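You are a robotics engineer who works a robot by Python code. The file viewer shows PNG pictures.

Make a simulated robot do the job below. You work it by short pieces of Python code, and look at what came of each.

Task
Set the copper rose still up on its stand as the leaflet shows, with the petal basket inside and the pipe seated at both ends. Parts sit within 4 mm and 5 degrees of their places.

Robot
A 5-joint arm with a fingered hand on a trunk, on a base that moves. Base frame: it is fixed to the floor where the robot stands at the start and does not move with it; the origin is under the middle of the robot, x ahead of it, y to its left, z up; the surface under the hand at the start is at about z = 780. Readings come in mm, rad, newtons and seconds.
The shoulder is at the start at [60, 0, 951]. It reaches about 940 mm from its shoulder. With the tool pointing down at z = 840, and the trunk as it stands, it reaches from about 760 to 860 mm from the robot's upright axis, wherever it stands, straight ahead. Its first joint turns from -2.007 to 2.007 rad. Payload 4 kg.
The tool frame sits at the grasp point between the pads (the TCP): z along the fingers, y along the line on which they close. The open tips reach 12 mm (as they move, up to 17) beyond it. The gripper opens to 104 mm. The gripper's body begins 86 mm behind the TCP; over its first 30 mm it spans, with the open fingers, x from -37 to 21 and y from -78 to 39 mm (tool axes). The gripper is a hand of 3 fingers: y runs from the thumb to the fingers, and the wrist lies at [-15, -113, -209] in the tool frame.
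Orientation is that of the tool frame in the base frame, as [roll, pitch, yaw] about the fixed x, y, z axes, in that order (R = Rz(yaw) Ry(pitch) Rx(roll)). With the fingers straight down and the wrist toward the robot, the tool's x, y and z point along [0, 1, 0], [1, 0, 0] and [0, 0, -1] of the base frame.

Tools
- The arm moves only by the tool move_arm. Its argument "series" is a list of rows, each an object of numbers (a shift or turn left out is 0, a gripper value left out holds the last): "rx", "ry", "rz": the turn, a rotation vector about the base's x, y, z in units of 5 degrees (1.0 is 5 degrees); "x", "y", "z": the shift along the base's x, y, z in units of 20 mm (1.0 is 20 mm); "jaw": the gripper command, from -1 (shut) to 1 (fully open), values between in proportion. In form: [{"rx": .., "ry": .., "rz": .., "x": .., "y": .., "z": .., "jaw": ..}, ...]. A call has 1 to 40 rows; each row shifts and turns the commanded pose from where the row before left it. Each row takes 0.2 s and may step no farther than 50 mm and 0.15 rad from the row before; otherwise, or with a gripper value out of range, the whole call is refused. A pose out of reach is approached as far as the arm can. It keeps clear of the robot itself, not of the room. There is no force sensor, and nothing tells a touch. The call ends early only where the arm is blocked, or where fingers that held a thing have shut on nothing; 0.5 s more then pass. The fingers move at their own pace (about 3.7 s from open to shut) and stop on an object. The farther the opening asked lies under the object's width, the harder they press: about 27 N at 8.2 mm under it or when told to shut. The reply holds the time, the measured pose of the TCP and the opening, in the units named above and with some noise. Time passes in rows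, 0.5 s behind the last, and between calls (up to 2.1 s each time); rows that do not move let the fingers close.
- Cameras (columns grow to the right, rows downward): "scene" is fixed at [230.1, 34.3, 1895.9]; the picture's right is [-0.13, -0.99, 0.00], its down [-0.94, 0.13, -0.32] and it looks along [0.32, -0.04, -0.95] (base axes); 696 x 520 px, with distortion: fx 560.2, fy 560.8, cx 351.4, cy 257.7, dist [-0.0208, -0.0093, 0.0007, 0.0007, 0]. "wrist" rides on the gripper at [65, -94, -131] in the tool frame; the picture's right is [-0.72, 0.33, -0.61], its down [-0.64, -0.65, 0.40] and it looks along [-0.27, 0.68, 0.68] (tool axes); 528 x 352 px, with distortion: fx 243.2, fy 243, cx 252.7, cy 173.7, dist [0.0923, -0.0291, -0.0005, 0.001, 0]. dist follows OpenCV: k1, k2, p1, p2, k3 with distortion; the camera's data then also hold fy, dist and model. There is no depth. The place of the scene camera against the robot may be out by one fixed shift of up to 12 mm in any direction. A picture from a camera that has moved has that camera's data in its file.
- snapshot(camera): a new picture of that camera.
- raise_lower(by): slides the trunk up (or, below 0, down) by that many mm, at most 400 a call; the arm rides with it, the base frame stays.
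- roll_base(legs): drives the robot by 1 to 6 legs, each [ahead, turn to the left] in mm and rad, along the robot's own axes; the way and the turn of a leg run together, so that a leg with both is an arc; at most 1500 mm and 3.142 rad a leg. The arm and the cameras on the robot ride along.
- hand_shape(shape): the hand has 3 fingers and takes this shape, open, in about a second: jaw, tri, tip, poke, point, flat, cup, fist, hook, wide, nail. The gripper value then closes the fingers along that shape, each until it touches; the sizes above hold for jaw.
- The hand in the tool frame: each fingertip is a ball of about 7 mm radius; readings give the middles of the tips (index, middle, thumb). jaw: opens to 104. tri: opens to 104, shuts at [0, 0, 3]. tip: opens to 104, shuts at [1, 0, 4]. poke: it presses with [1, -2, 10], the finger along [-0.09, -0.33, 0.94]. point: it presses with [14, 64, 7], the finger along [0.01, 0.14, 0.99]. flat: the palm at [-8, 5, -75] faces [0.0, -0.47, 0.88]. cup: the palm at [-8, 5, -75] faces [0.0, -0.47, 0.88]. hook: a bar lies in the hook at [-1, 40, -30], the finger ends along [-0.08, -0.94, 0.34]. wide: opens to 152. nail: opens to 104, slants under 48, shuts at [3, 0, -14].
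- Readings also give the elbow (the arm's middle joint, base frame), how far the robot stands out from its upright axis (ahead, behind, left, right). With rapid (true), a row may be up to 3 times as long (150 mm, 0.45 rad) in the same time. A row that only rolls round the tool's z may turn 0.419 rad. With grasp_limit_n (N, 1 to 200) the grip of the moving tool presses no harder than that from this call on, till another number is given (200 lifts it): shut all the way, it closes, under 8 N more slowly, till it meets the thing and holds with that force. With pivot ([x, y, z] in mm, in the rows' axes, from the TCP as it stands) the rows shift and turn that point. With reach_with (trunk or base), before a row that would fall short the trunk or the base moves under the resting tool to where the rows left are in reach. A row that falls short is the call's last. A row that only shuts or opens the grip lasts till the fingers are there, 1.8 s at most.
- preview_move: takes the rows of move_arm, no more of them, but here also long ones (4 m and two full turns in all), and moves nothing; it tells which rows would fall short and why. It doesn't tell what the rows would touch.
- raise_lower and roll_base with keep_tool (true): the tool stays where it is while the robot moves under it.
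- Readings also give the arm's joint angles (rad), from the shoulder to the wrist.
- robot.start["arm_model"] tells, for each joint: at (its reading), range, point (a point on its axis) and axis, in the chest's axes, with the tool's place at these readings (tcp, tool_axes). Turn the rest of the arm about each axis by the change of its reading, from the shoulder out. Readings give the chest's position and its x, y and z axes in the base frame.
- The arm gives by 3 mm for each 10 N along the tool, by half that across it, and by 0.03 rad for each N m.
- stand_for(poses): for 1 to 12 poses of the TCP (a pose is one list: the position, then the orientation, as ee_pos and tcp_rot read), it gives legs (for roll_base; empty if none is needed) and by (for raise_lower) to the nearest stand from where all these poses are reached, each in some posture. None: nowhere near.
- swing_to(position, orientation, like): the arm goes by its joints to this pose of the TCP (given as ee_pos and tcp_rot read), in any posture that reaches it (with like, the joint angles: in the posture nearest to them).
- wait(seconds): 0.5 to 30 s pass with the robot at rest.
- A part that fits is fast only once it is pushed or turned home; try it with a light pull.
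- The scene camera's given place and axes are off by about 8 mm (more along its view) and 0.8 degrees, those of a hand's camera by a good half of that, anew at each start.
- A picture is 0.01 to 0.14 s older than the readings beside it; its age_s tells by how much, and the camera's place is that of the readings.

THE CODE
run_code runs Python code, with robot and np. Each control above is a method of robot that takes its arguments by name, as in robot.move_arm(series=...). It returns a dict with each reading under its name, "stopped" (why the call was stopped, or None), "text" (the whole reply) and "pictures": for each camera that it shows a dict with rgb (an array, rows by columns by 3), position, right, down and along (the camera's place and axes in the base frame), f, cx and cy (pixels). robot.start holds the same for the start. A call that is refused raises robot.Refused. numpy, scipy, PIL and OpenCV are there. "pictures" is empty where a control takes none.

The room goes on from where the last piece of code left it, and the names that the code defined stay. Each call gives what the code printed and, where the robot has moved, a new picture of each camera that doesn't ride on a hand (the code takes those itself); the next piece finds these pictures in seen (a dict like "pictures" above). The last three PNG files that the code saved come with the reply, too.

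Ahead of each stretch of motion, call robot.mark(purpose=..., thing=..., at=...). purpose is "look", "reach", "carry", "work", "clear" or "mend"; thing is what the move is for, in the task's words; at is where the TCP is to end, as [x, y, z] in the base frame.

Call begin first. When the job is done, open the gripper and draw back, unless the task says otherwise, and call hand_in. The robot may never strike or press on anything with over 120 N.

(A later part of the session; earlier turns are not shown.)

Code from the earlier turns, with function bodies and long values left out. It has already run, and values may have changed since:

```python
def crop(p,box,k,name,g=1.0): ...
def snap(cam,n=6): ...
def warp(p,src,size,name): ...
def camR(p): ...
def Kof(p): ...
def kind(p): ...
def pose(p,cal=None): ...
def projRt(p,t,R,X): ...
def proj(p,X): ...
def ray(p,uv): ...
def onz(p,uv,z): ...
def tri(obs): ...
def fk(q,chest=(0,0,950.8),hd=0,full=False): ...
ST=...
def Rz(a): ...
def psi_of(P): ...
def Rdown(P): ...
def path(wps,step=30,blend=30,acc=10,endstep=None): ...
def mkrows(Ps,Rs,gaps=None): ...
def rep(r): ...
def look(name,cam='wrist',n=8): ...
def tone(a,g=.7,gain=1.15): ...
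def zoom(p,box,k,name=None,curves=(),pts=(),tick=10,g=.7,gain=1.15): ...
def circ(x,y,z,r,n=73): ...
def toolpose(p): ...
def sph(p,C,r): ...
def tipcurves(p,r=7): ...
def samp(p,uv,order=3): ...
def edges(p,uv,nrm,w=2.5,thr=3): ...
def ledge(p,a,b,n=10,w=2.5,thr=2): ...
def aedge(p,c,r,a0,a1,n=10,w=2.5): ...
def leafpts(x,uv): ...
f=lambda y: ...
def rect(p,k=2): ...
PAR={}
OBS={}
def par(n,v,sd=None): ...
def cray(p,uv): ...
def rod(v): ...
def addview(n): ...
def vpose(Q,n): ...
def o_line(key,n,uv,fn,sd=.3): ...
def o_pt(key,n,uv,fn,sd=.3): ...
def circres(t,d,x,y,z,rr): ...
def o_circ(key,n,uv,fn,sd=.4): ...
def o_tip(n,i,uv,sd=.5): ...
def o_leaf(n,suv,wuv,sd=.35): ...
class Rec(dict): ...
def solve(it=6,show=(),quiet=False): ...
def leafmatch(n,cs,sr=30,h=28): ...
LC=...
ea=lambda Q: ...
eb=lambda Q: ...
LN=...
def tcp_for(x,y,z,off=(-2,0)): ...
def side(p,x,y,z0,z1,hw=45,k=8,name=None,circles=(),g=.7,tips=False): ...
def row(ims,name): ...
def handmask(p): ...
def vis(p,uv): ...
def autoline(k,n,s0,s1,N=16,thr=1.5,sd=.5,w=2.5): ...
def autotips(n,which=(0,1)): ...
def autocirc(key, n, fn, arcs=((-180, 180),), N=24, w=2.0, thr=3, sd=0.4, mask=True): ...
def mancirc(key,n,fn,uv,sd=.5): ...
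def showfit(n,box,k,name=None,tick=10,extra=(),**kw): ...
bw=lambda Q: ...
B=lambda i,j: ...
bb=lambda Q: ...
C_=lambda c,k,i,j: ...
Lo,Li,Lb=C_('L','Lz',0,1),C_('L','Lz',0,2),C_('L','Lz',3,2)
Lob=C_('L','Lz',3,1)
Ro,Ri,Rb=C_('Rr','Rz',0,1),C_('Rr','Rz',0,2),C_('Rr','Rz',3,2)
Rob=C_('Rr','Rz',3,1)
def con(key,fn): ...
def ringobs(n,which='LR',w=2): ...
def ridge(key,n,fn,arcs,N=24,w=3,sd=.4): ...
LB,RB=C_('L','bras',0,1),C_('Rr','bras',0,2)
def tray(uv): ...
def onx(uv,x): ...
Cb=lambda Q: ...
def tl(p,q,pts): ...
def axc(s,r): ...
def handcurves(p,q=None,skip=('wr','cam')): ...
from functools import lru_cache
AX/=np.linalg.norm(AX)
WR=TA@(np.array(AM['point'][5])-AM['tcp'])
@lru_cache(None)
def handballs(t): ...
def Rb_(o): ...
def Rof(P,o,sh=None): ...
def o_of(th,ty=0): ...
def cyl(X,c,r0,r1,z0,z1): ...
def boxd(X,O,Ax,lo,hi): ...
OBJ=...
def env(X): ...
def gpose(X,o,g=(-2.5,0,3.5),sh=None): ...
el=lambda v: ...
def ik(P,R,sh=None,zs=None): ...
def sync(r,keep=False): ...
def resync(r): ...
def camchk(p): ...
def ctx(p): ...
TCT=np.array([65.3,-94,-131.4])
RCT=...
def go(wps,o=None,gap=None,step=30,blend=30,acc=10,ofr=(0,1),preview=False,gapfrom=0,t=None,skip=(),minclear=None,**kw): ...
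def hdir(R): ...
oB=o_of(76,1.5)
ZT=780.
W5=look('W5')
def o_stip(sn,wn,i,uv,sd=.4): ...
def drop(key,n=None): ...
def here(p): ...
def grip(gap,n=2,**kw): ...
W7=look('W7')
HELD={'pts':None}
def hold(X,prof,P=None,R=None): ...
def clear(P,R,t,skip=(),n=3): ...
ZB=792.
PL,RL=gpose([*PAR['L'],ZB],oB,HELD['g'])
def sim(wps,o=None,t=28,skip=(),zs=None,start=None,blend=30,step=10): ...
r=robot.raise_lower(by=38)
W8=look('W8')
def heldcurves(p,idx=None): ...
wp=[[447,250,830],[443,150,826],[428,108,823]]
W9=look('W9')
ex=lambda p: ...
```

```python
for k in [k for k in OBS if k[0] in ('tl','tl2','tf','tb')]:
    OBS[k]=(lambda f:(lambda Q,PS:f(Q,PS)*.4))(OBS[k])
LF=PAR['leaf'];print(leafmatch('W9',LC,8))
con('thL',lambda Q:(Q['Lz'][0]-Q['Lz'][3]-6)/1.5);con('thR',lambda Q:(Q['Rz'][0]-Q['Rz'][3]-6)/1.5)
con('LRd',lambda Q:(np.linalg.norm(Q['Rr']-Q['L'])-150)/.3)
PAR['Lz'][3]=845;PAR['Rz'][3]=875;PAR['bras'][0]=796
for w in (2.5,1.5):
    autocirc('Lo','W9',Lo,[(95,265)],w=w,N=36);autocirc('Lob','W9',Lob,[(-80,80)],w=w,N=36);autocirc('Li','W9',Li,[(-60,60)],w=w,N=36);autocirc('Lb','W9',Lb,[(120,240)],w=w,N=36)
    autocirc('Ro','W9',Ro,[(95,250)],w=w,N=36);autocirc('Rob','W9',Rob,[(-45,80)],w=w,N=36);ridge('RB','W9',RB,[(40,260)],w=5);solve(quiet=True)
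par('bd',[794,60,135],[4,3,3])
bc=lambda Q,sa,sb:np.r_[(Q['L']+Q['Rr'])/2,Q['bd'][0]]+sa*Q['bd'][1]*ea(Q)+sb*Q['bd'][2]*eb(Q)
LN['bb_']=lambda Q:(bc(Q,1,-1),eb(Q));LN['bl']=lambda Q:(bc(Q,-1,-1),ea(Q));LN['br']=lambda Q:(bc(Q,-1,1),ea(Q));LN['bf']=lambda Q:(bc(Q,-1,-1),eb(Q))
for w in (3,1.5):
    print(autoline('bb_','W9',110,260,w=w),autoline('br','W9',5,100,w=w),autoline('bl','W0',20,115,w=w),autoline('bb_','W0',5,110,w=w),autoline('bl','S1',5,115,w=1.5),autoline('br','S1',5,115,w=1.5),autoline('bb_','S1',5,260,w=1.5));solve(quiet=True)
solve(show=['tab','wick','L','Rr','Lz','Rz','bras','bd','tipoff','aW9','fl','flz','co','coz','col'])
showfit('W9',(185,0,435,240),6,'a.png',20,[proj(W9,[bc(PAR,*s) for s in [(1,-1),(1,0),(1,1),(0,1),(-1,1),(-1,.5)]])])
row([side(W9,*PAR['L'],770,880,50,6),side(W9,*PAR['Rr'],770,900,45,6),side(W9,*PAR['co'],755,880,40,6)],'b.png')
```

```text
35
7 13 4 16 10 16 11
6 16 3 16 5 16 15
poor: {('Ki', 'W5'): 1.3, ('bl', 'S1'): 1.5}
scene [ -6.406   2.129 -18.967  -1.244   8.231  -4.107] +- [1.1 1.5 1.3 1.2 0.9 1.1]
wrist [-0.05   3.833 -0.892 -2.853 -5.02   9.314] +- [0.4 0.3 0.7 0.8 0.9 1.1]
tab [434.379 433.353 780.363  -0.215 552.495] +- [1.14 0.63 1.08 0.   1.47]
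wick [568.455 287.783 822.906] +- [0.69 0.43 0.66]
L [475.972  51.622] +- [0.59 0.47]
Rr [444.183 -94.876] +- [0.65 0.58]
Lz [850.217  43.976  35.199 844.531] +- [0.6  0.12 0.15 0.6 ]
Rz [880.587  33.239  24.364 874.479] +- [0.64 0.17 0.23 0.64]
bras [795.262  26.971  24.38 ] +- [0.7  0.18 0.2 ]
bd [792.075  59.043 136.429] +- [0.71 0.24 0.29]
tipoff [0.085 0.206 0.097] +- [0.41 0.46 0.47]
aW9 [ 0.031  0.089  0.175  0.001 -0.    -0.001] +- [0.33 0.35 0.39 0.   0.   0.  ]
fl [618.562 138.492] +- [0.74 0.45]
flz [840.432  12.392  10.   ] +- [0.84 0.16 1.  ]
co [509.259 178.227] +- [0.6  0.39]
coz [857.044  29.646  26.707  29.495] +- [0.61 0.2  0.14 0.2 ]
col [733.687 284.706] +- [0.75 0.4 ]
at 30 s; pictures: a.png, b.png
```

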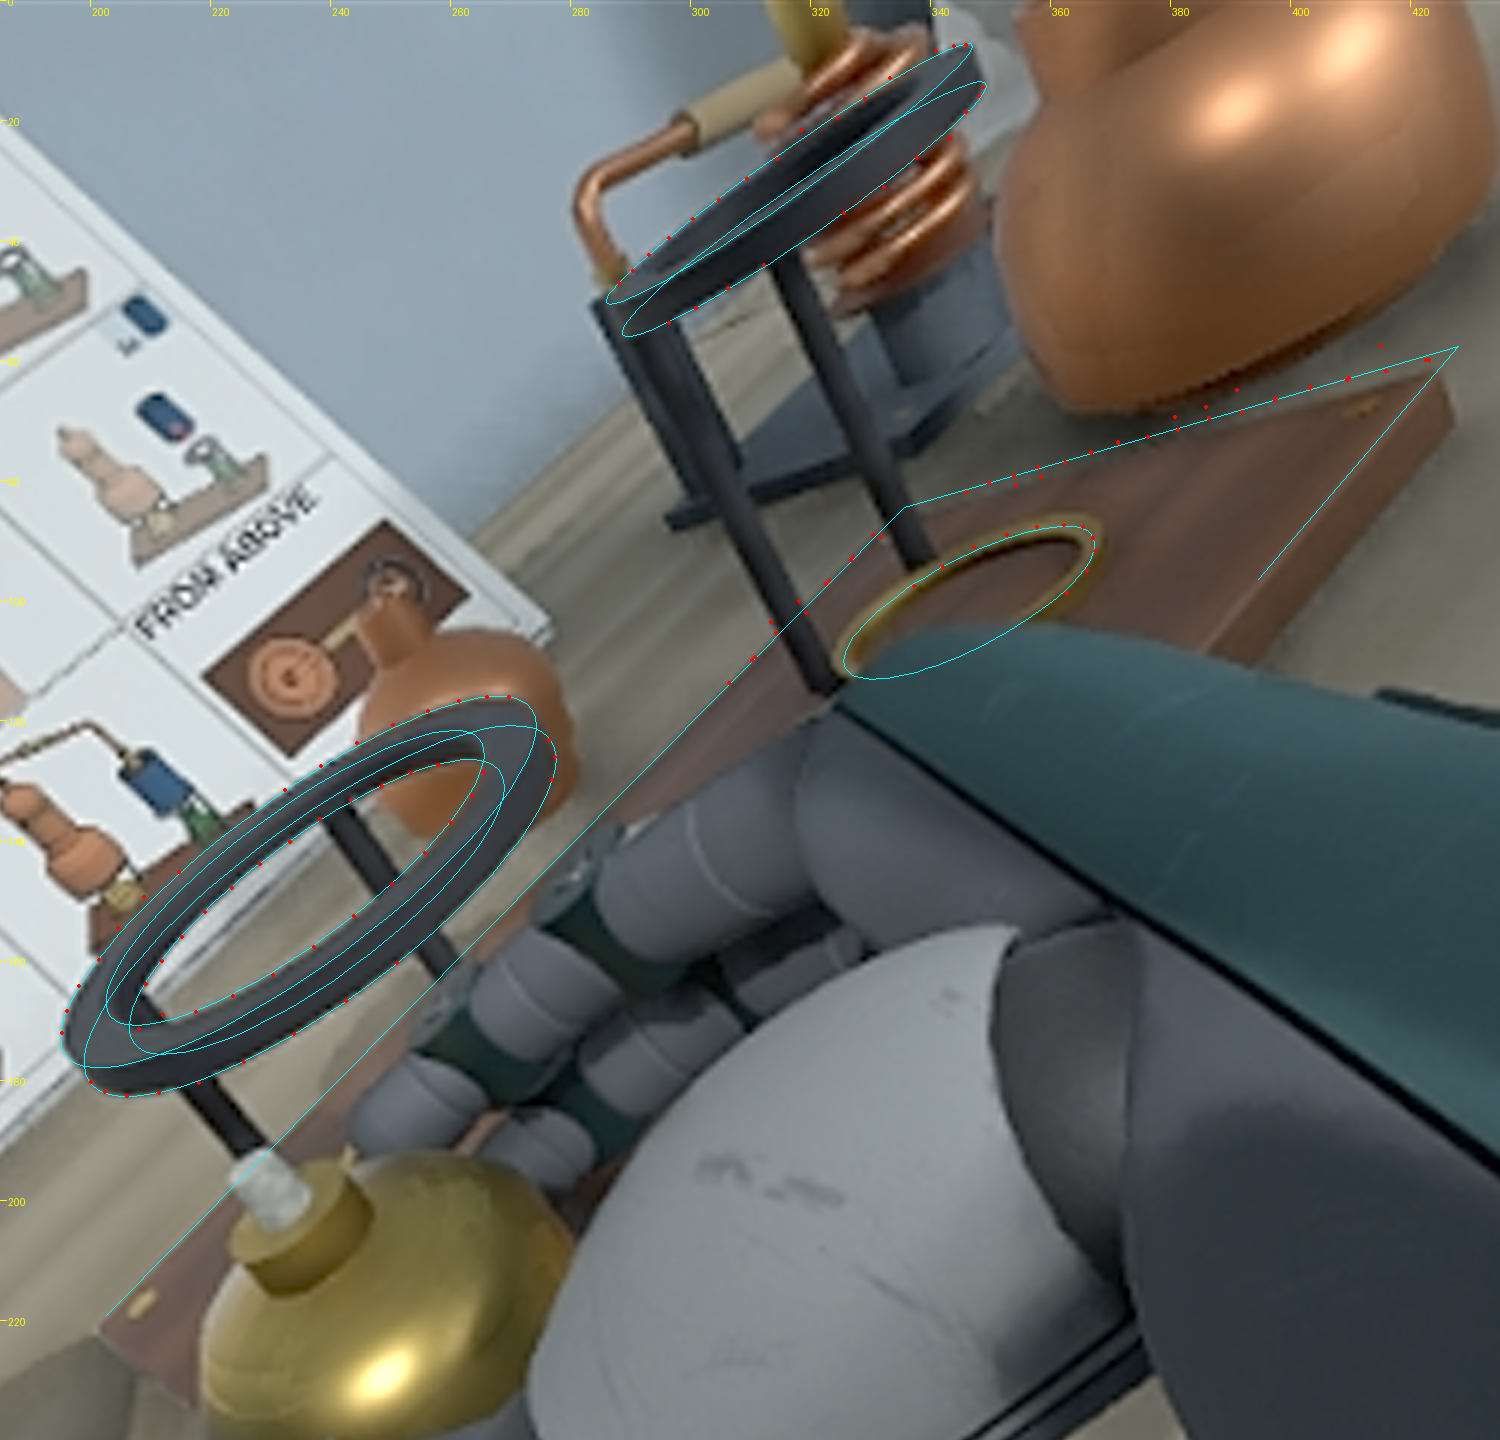

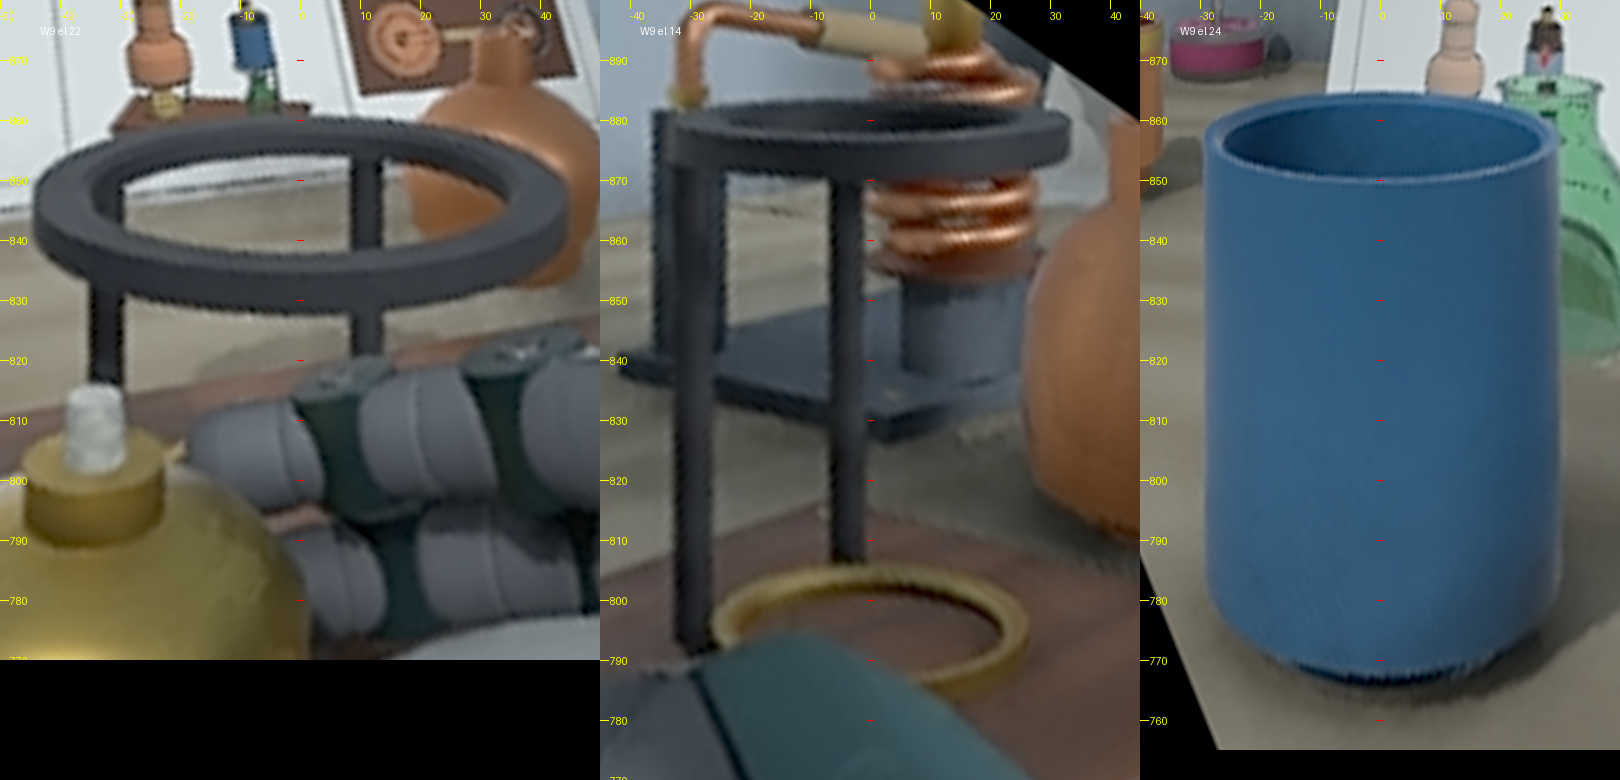

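```python
drop('br');drop('bl');solve(quiet=True,show=['L','Rr','Lz','bras'])
HELD['g']=HELD['g']+[0,0,.4];HELD['pts']+=[0,0,.4]
PL,RL=gpose([*PAR['L'],ZB],oB,HELD['g'])
wp=[PL+[-52,26,7.0],PL+[-25,4,6.7],PL+[0,0,6.4]]
go(wp,blend=[25,15],t=27,step=11,acc=4,minclear=1)
W10=look('W10');addview('W10');camchk(W10)
def ringW(n,which,ws=(2.5,1.5)):
    for w in ws:
        for c in which:
            o_,ob_,i_,b_=(Lo,Lob,Li,Lb) if c=='L' else (Ro,Rob,Ri,Rb)
            autocirc(c+'o',n,o_,[(95,265)],w=w,N=36);autocirc(c+'ob',n,ob_,[(-80,80)],w=w,N=36);autocirc(c+'i',n,i_,[(-60,60)],w=w,N=36);autocirc(c+'b',n,b_,[(120,240)],w=w,N=36)
        solve(it=4,quiet=True)
def toolpose0(p):
    R=camR(p)@RCT.T; return p['position']-R@TCT,R
def toolpose(p):
    P,R=toolpose0(p)
    if 'adj' in p: a=p['adj'];R=rod(a[3:])@R;P=p['position']+a[:3]-R@TCT
    return P,R
print(leafmatch('W10',LC,8));ringW('W10','LR')
P,R=toolpose(W10);print('tool',P-ST['P'],'burner - seat',P+R@HELD['g']-np.r_[PAR['L'],ZB],R@HELD['u'])
showfit('W10',(165,30,400,290),6,'a.png',20,heldcurves(W10,(1,2,5,7))+[proj(W10,circ(*LB(PAR)))])
```

```text
L [475.947  51.624] +- [0.59 0.47]
Rr [444.131 -94.894] +- [0.65 0.58]
Lz [850.133  43.974  35.207 844.447] +- [0.6  0.12 0.15 0.6 ]
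bras [795.12   26.978  24.359] +- [0.7  0.18 0.2 ]
rows 11 clearance (1.4, 'brassL', 'held', 8) q [ 1.146  2.374 -1.977] [ 1.217  2.512 -1.77 ]
t 32.4 stop None ee [472.5, 49.7, 818.2] err [-0.7 -0.8 -0.1] rerr [ 0.002  0.001 -0.001] gap 40.1 
 tips [[6.1, 25.1, 3.4], [-11.0, 27.0, 4.7], [-1.1, -31.1, 2.7]] q [0.319, 1.147, 0.0, 2.374, 0.0, -1.772, 1.401] chest [-16.2, 232.4, 1089.9]
["joints allow a turn about the tool's z of: [0.0, 0.0]"]
cam in tool [  65.871  -95.777 -131.034] tool from cam [472.683  51.506 818.731] fk [472.221  50.173 819.282]
28
tool [-0.627  0.316  0.366] burner - seat [-0.97   0.03   6.766] [ 0.    -0.002  1.   ]
at 32 s; pictures: scene, a.png
```

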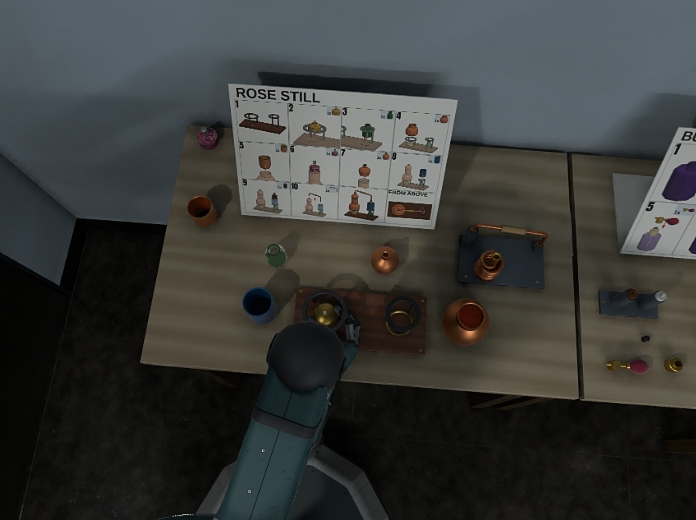

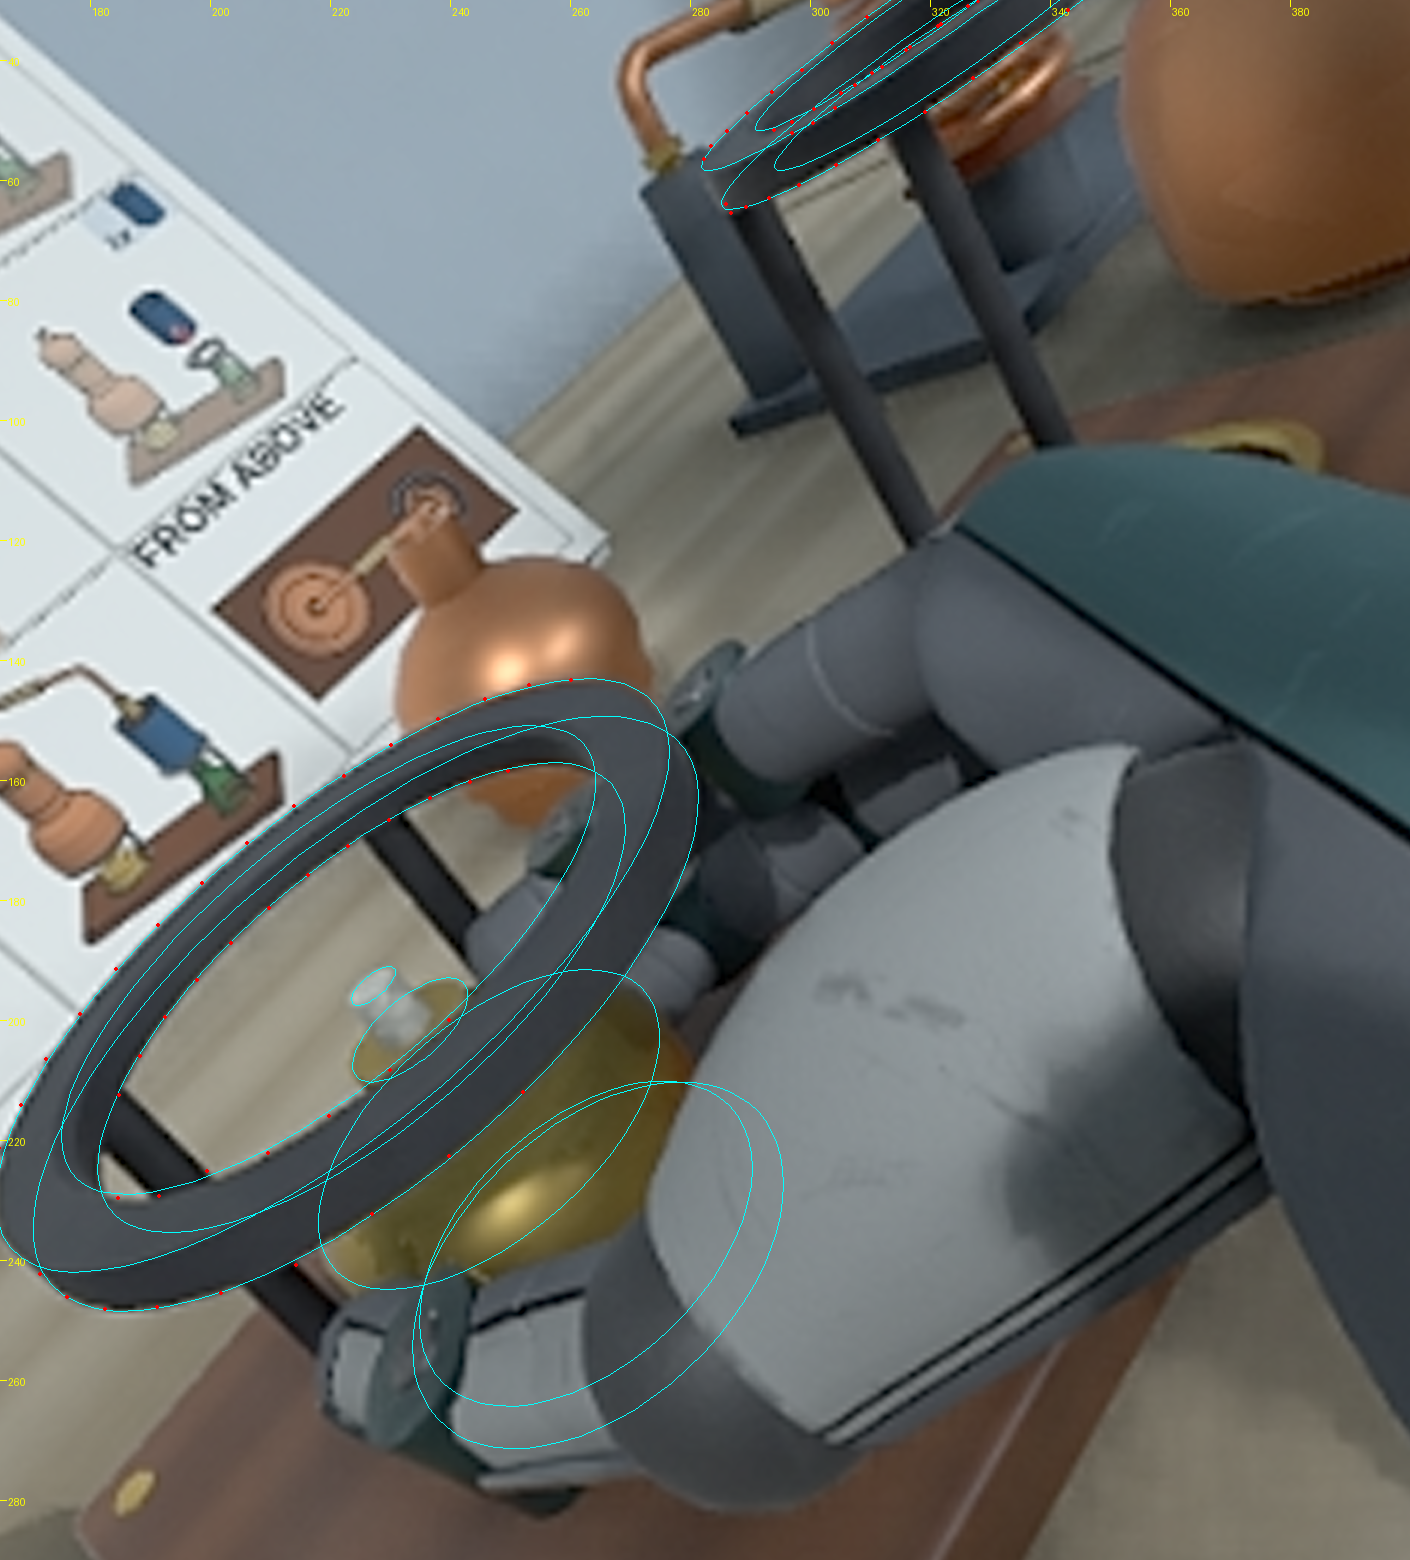

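```python
S10=look('S10','scene');addview('S10')
i1=zoom(S10,(298,285,365,345),11,None,[proj(S10,circ(*PAR['L'],ZB+6.7+h,r)) for r,h in [(3,43),(24,21)]],g=.55)
go([ST['P']+[1.0,0,-2],ST['P']+[1.0,0,-6.8]],step=3,acc=3,blend=1,t=27)
W11=look('W11');addview('W11');leafmatch('W11',LC,8);ringW('W11','L')
P,R=toolpose(W11);print('tool',P-ST['P'],'burner - seat',P+R@HELD['g']-np.r_[PAR['L'],ZB],R@HELD['u'])
row([i1,zoom(W11,(200,160,310,280),7,None,heldcurves(W11,(2,5,7)))],'a.png')
```

```text
rows 4 clearance (-3.7, 'brassL', 'mid', 3) q [ 1.148  2.356 -1.774] [ 1.168  2.371 -1.77 ]
t 33.4 stop None ee [474.2, 49.8, 810.5] err [-0.  -0.7 -1. ] rerr [-0.001 -0.002 -0.001] gap 40.1 
 tips [[6.1, 25.1, 3.4], [-10.7, 28.2, 3.7], [-1.1, -31.1, 2.7]] q [0.318, 1.168, 0.0, 2.356, 0.0, -1.777, 1.401] chest [-16.3, 232.3, 1090.0]
["joints allow a turn about the tool's z of: [0.0, 0.0]"]
tool [-0.153  0.001  1.341] burner - seat [ 0.574 -0.215  0.945] [-0.001 -0.001  1.   ]
at 33 s; pictures: scene, a.png
```

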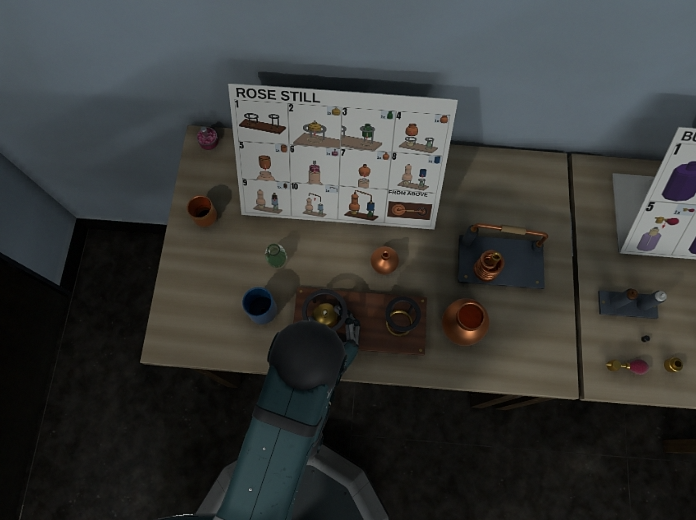

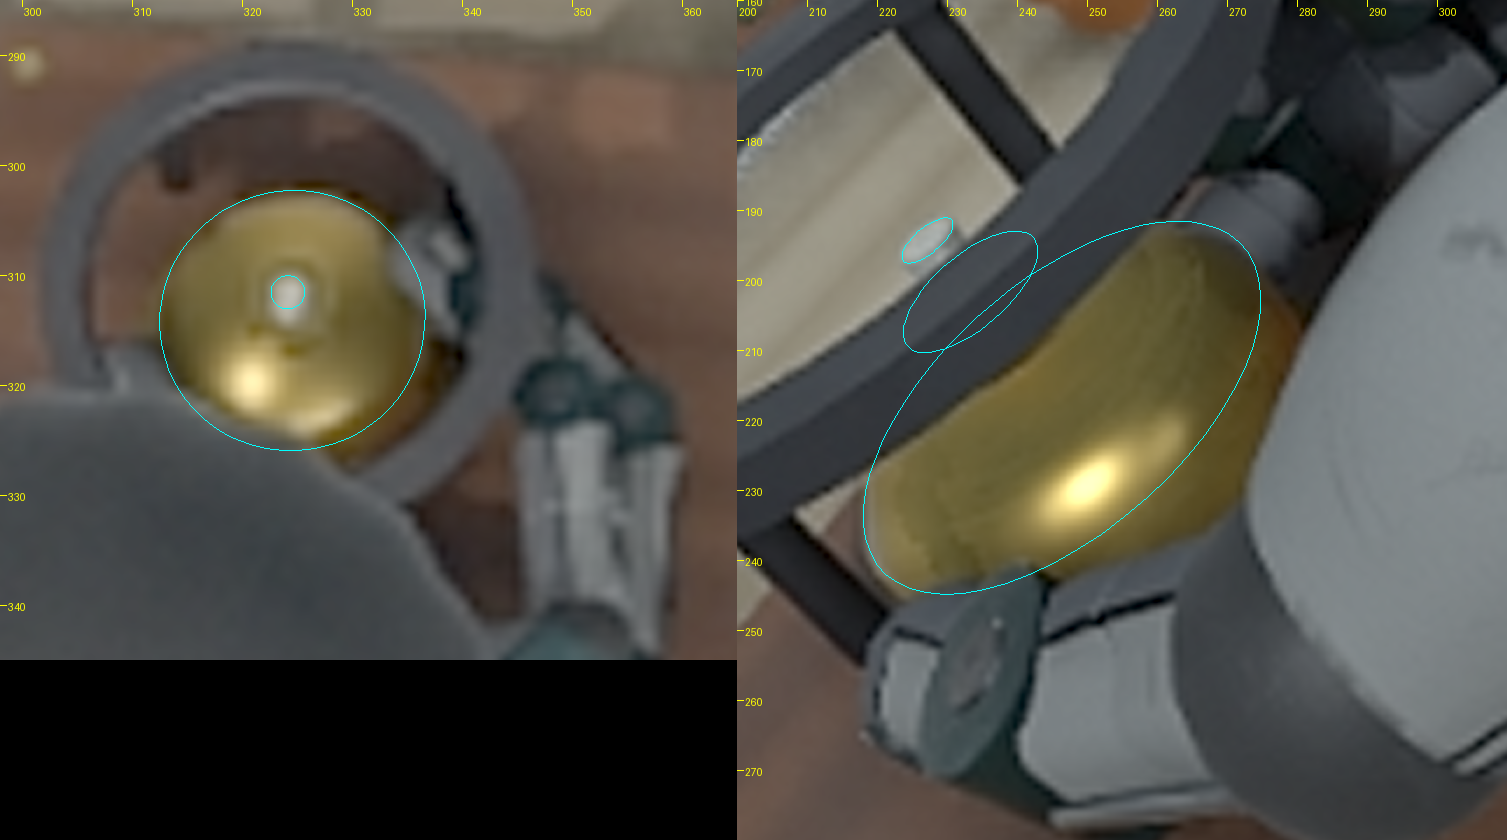

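```python
HELD['pts']=None;OBJ['burner']=(PAR['L'].copy(),0,24,792,815)
Pb=ST['P']-56*hdir(ST['R'])+[0,0,6]
robot.mark(purpose='clear',thing='burner',at=[float(v) for v in Pb+[0,0,62]])
grip(58,1)
go([ST['P']-8*hdir(ST['R'])+[0,0,3],Pb],step=18,acc=6,t=36,blend=8)
W12=look('W12');addview('W12')
r=robot.raise_lower(by=62);ST['P']=ST['P']+[0,0,62];ST['zs']+=62;rep(r)
W13=look('W13');addview('W13')
bcur=lambda p:[proj(p,circ(*PAR['L'],ZB+h,r)) for r,h in [(3,43),(8,36),(24,21)]]
row([zoom(W12,(170,120,320,290),5,None,bcur(W12)),zoom(W13,(190,160,340,330),5,None,bcur(W13))],'a.png')
zoom(W13,(0,0,528,352),3,'w.png',tick=50)
```

```text
t 34.6 stop None ee [472.7, 48.8, 811.6] err [-1.5 -1.7  0.1] rerr [-0.002 -0.001 -0.002] gap 58.5 
 tips [[6.8, 35.6, 4.2], [-10.9, 36.1, 4.1], [-1.1, -37.4, 3.0]] q [0.319, 1.171, 0.0, 2.356, 0.0, -1.778, 1.4] chest [-16.2, 232.4, 1089.9]
rows 6 clearance (1.3, 'board', 'mid', 0) q [ 1.166  2.364 -1.922] [ 1.204  2.467 -1.782]
t 36.1 stop None ee [420.3, 38.2, 816.9] err [ 1.  -1.5 -0.6] rerr [-0.003  0.003 -0.002] gap 58.4 
 tips [[6.8, 35.6, 4.2], [-10.9, 36.1, 4.1], [-1.1, -37.4, 3.0]] q [0.401, 1.203, 0.0, 2.464, 0.0, -1.915, 1.398] chest [-16.2, 232.3, 1089.9]
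["joints allow a turn about the tool's z of: [0.0, 0.0]"]
t 37.4 stop None ee [419.9, 37.9, 878.9] err [ 0.6 -1.8 -0.6] rerr [-0.003  0.002 -0.004] gap 58.4 
 tips [[6.8, 35.6, 4.2], [-10.9, 36.1, 4.1], [-1.1, -37.4, 3.0]] q [0.401, 1.206, 0.0, 2.463, 0.0, -1.918, 1.398] chest [-15.3, 233.3, 1150.7]
at 37 s; pictures: scene, a.png, w.png
```

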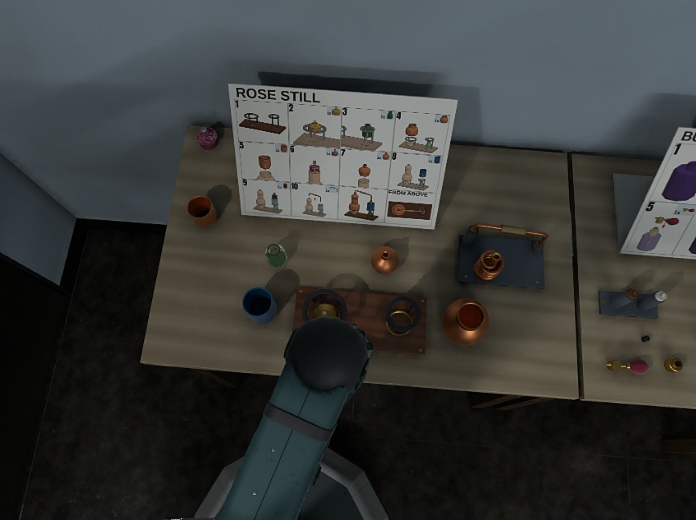

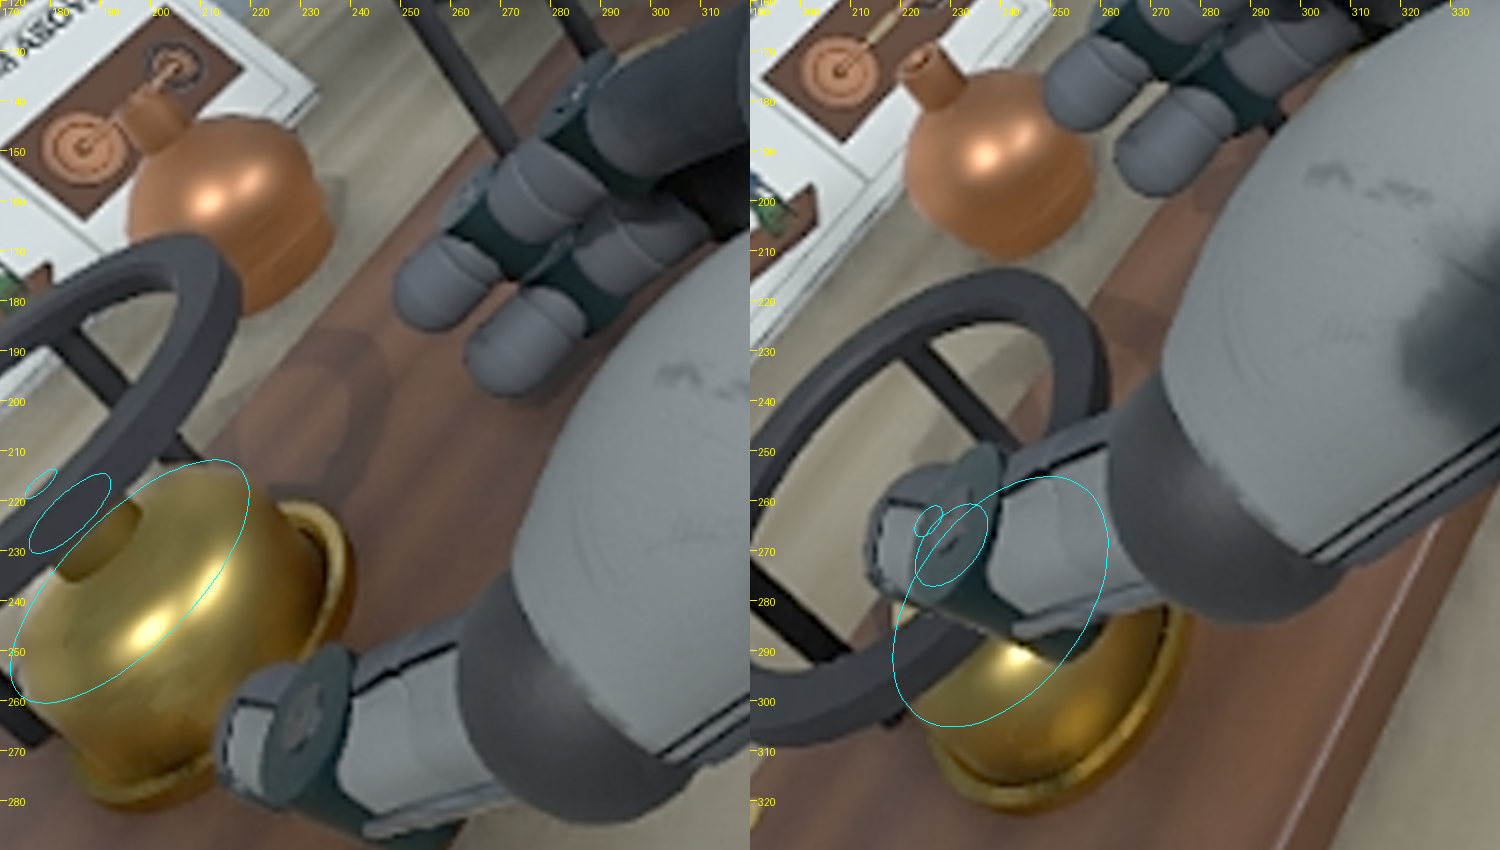

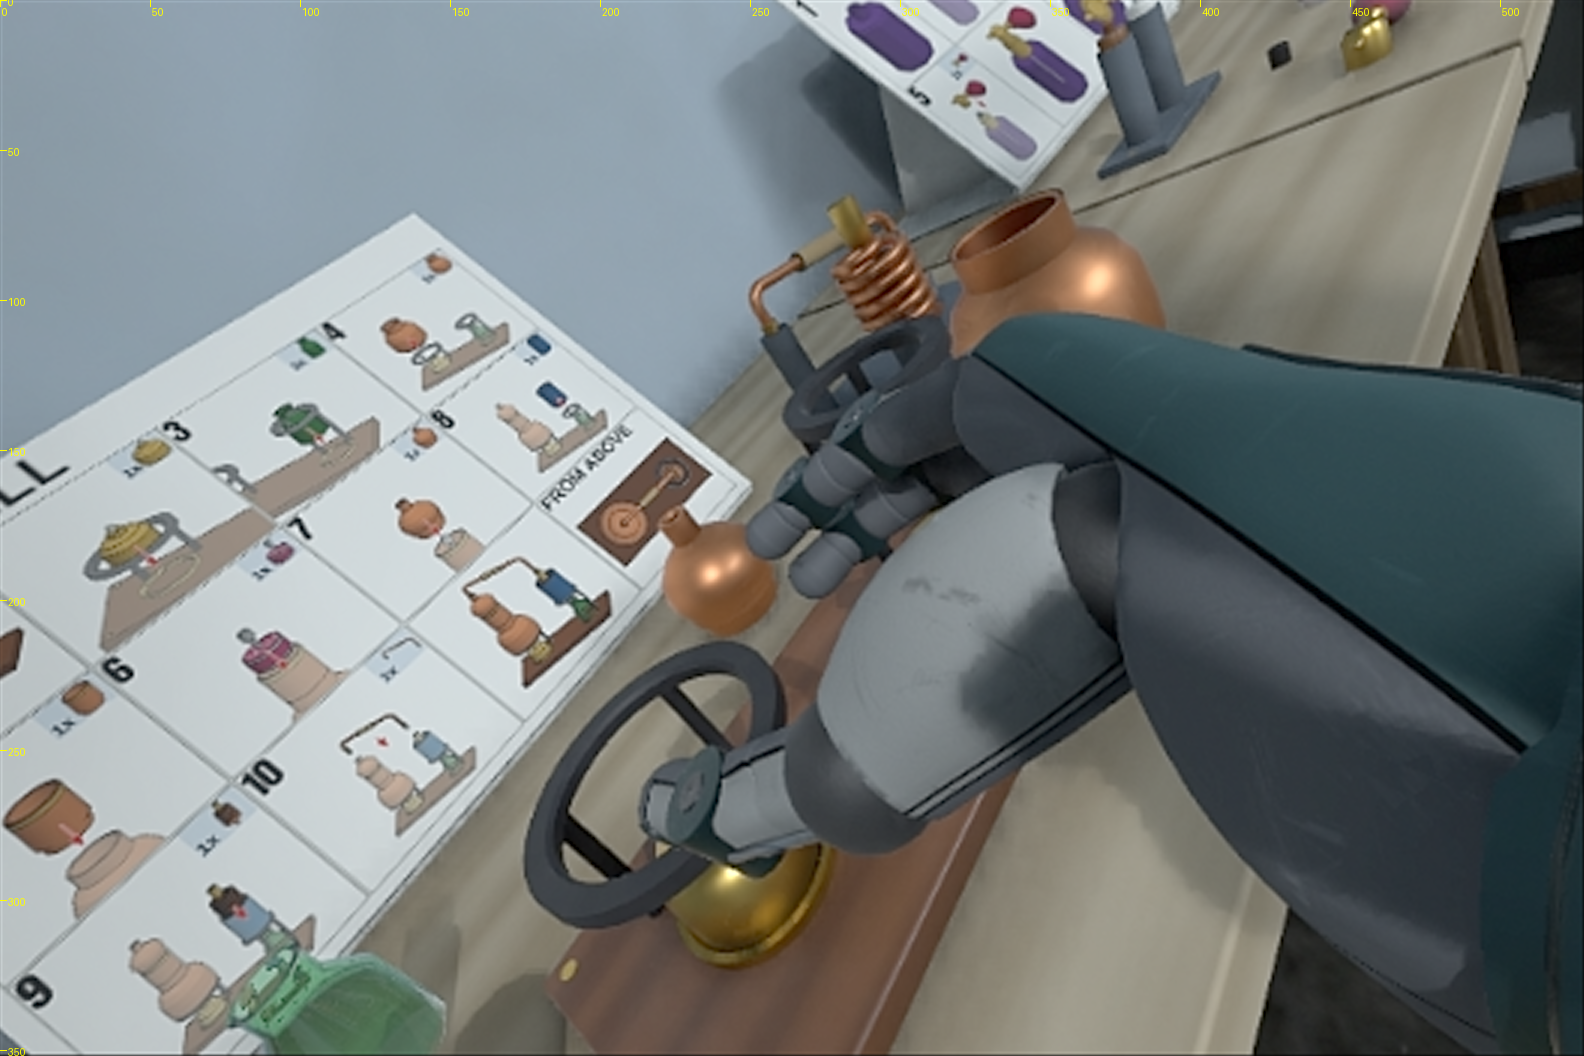

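```python
for n in ('W12','W13'): print(leafmatch(n,LC,8))
ringW('W12','LR');ringW('W13','L');solve(show=['L','Rr','Rz','fl','flz','co'])
@lru_cache(None)
def handballs(t):
    yD=np.interp(t,[7,24.4,32,41,58],[17,31,37,44,53]);yP=np.interp(t,[7,24.4,32,41,58],[29,38,41,42,41]);yI=np.interp(t,[7,24,32,58],[27,36,41,53])
    ch={'idx':[(6,t,3.8,7),(6.7,yD,-12,8),(8.7,yP,-35,8.7),(11.5,25,-68,10.5)],'mid':[(-11.3,t,3.7,7),(-10.5,yD+2,-13,8),(-9,yP+7,-37,9),(-7,30,-67,11)],
        'thumb':[(0,-t-1,3,7.7),(0,-yI,-17,10),(4,-42,-50,11.5),(7,-34,-77,16),(9,-24,-94,13)],
        'palm1':[(10,25,-76,13),(5,-45,-120,16)],'palm2':[(-5,29,-75,13),(-8,-45,-122,19)],'palm3':[(-17,20,-79,12),(-20,-45,-122,17)],
        'wr':[(*(WR+115*AX),24),(*(WR+92*AX),30),(*(WR+72*AX),35),(*WR,40)],'cam':[(66,-101,-138,16),(10,-80,-150,8)]}
    Bs=[];N=[]
    for k,c in ch.items():
        c=np.array(c,float)
        for a,b in zip(c[:-1],c[1:]):
            n=int(np.linalg.norm((b-a)[:3])/4)+2;Bs+=list(np.linspace(a,b,n));N+=[k]*n
    return np.array(Bs),np.array(N)
OBJ['cooler']=(PAR['co'].copy(),0,30,780,857.5);OBJ['flask']=(PAR['fl'].copy(),0,21,780,842)
for th,ty,h in [(48,-2,24),(50,-2,24),(50,-4,24),(52,-4,25),(52,-6,25),(54,-6,25)]:
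    o=o_of(th,ty);g=(-1.8,-.5,4.5);pl=gpose([*PAR['Rr'],ZB+h+7],o,g)
    print(th,ty,'pick',clear(*gpose([*PAR['fl'],ZT+h],o,g),36,['flask'],2),'place',clear(*pl,28,['flask'],2),clear(pl[0]-[0,0,7],pl[1],33,['flask'],1))
row([side(p,*PAR['fl'],765,860,32,8,circles=[(841.5,12.7),(780,21),(815,21)]) for p in (W5,W13,W10)],'a.png')
```

```text
23
30
poor: {('Li', 'S1'): 1.4, ('Ki', 'W5'): 1.3, ('Li', 'W10'): 1.4, ('Rb', 'W12'): 1.6}
scene [ -5.387   2.498 -18.733  -0.977   7.245  -3.592] +- [0.9 1.3 1.1 1.1 0.7 0.9]
wrist [ 0.191  3.553 -0.919 -3.504 -5.975  9.441] +- [0.3 0.3 0.6 0.6 0.8 0.8]
L [475.985  51.683] +- [0.49 0.42]
Rr [444.146 -94.874] +- [0.51 0.53]
Rz [880.105  33.234  24.528 874.161] +- [0.53 0.13 0.21 0.53]
fl [618.574 138.593] +- [0.68 0.42]
flz [840.521  12.387  10.   ] +- [0.81 0.16 1.  ]
co [509.261 178.316] +- [0.52 0.35]
48 -2 pick [(8.9, 'table', 'mid'), (9.6, 'cooler', 'wr')] place [(4.1, 'postR1', 'idx'), (6.4, 'ringR', 'idx')] [(6.4, 'postR1', 'idx')]
50 -2 pick [(7.1, 'cooler', 'wr'), (8.6, 'table', 'mid')] place [(4.8, 'postR1', 'idx'), (7.9, 'ringR', 'idx')] [(7.0, 'postR1', 'idx')]
50 -4 pick [(7.4, 'table', 'mid'), (8.2, 'cooler', 'wr')] place [(5.3, 'postR1', 'idx'), (9.3, 'ringR', 'idx')] [(6.4, 'brassR', 'mid')]
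52 -4 pick [(6.4, 'cooler', 'wr'), (8.1, 'table', 'mid')] place [(5.9, 'postR1', 'idx'), (10.5, 'ringR', 'idx')] [(6.9, 'brassR', 'mid')]
52 -6 pick [(6.9, 'table', 'mid'), (7.4, 'cooler', 'wr')] place [(6.4, 'postR1', 'idx'), (10.7, 'brassR', 'mid')] [(5.8, 'brassR', 'mid')]
54 -6 pick [(5.0, 'cooler', 'wr'), (6.7, 'table', 'mid')] place [(7.0, 'postR1', 'idx'), (10.5, 'brassR', 'mid')] [(5.6, 'brassR', 'mid')]
at 37 s; pictures: a.png
```

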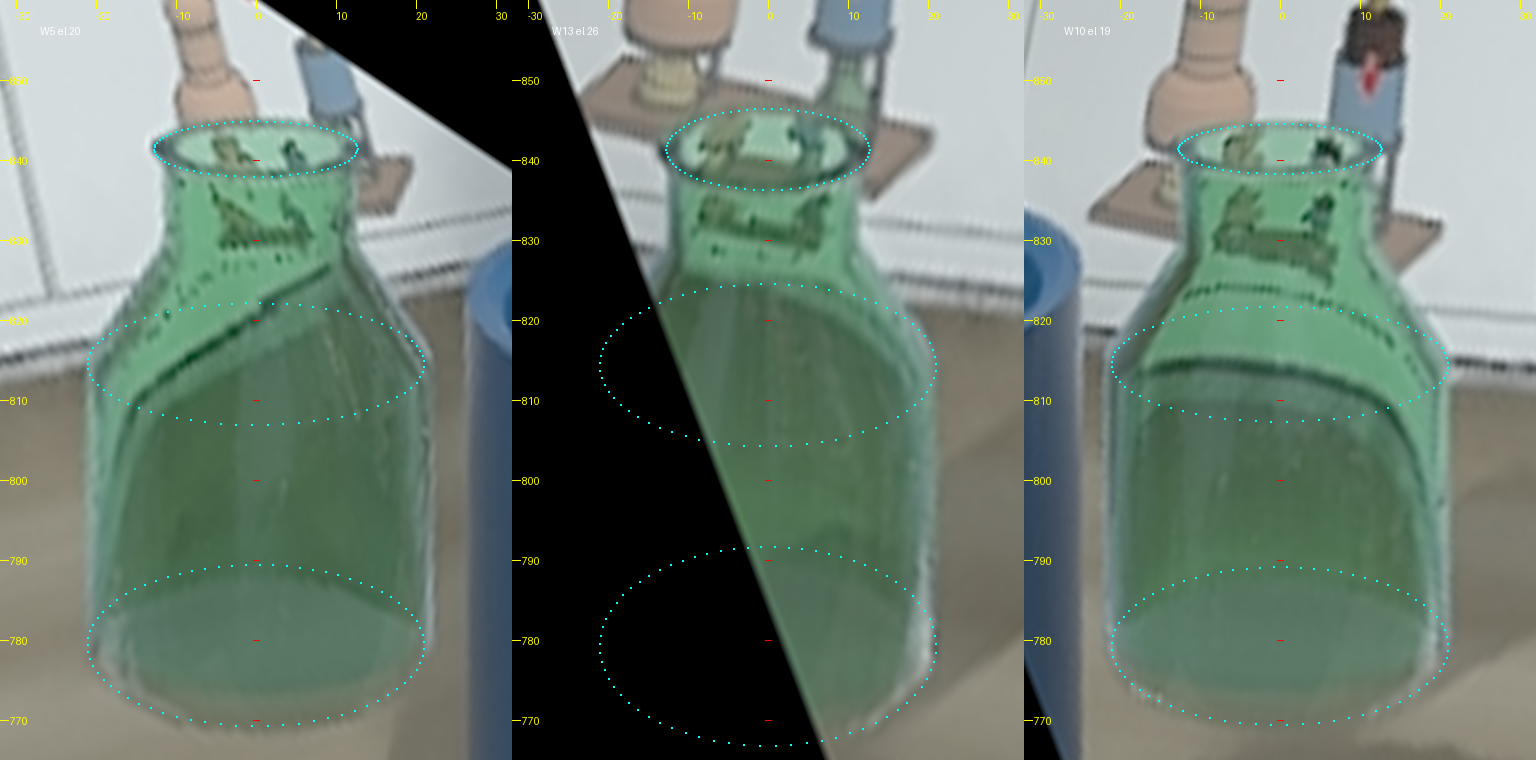

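```python
oF=o_of(50,-2);gF=(-1.8,-.5,4.2);Pg,Rg=gpose([*PAR['fl'],ZT+24.5],oF,gF)
robot.mark(purpose='reach',thing='green flask',at=[float(v) for v in Pg])
wp=[[520,85,885],Pg+[-8,-4,70],Pg+[0,0,25]]
Ps,Rs=go(wp,oF,gap=60,blend=[50,40],ofr=(.15,.9),preview=True)
if min(clear(p,r,37,(),1)[0][0] for p,r in zip(Ps,Rs))>6 and max(ik(p,r)[1] for p,r in zip(Ps,Rs))<2.54:
    go(wp,oF,blend=[50,40],ofr=(.15,.9))
    W14=look('W14');addview('W14');camchk(W14)
    fcur=lambda p:[proj(p,circ(*PAR['fl'],z,r)) for z,r in [(841.5,12.7),(780,21),(815,21)]]
    zoom(W14,(0,0,528,352),3,'w.png',fcur(W14)+tipcurves(W14),tick=50)
```

```text
rows 11 clearance (8.7, 'flask', 'thumb', 10) q [ 0.867  2.046 -1.909] [ 1.198  2.46  -0.875]
every row is in reach
fingertips at the last pose, as now bent (base frame): [[642.0, 109.0, 834.0], [632.0, 103.0, 821.0], [599.0, 169.0, 831.0]]
rows 11 clearance (7.7, 'flask', 'thumb', 10) q [ 0.867  2.046 -1.909] [ 1.198  2.46  -0.875]
t 39.9 stop None ee [618.7, 135.6, 833.3] err [ 1.6 -1.4 -0.3] rerr [-0.001  0.001 -0.001] gap 58.4 
 tips [[6.8, 35.6, 4.2], [-10.9, 36.1, 4.1], [-0.2, -37.2, 3.4]] q [0.073, 0.986, 0.0, 2.039, 0.0, -0.89, 1.131] chest [-15.3, 233.2, 1150.7]
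["joints allow a turn about the tool's z of: [0.0, 0.0]"]
cam in tool [  65.293  -94.881 -130.577] tool from cam [618.562 136.988 832.553] fk [618.67  135.884 832.049]
at 40 s; pictures: scene, w.png
```

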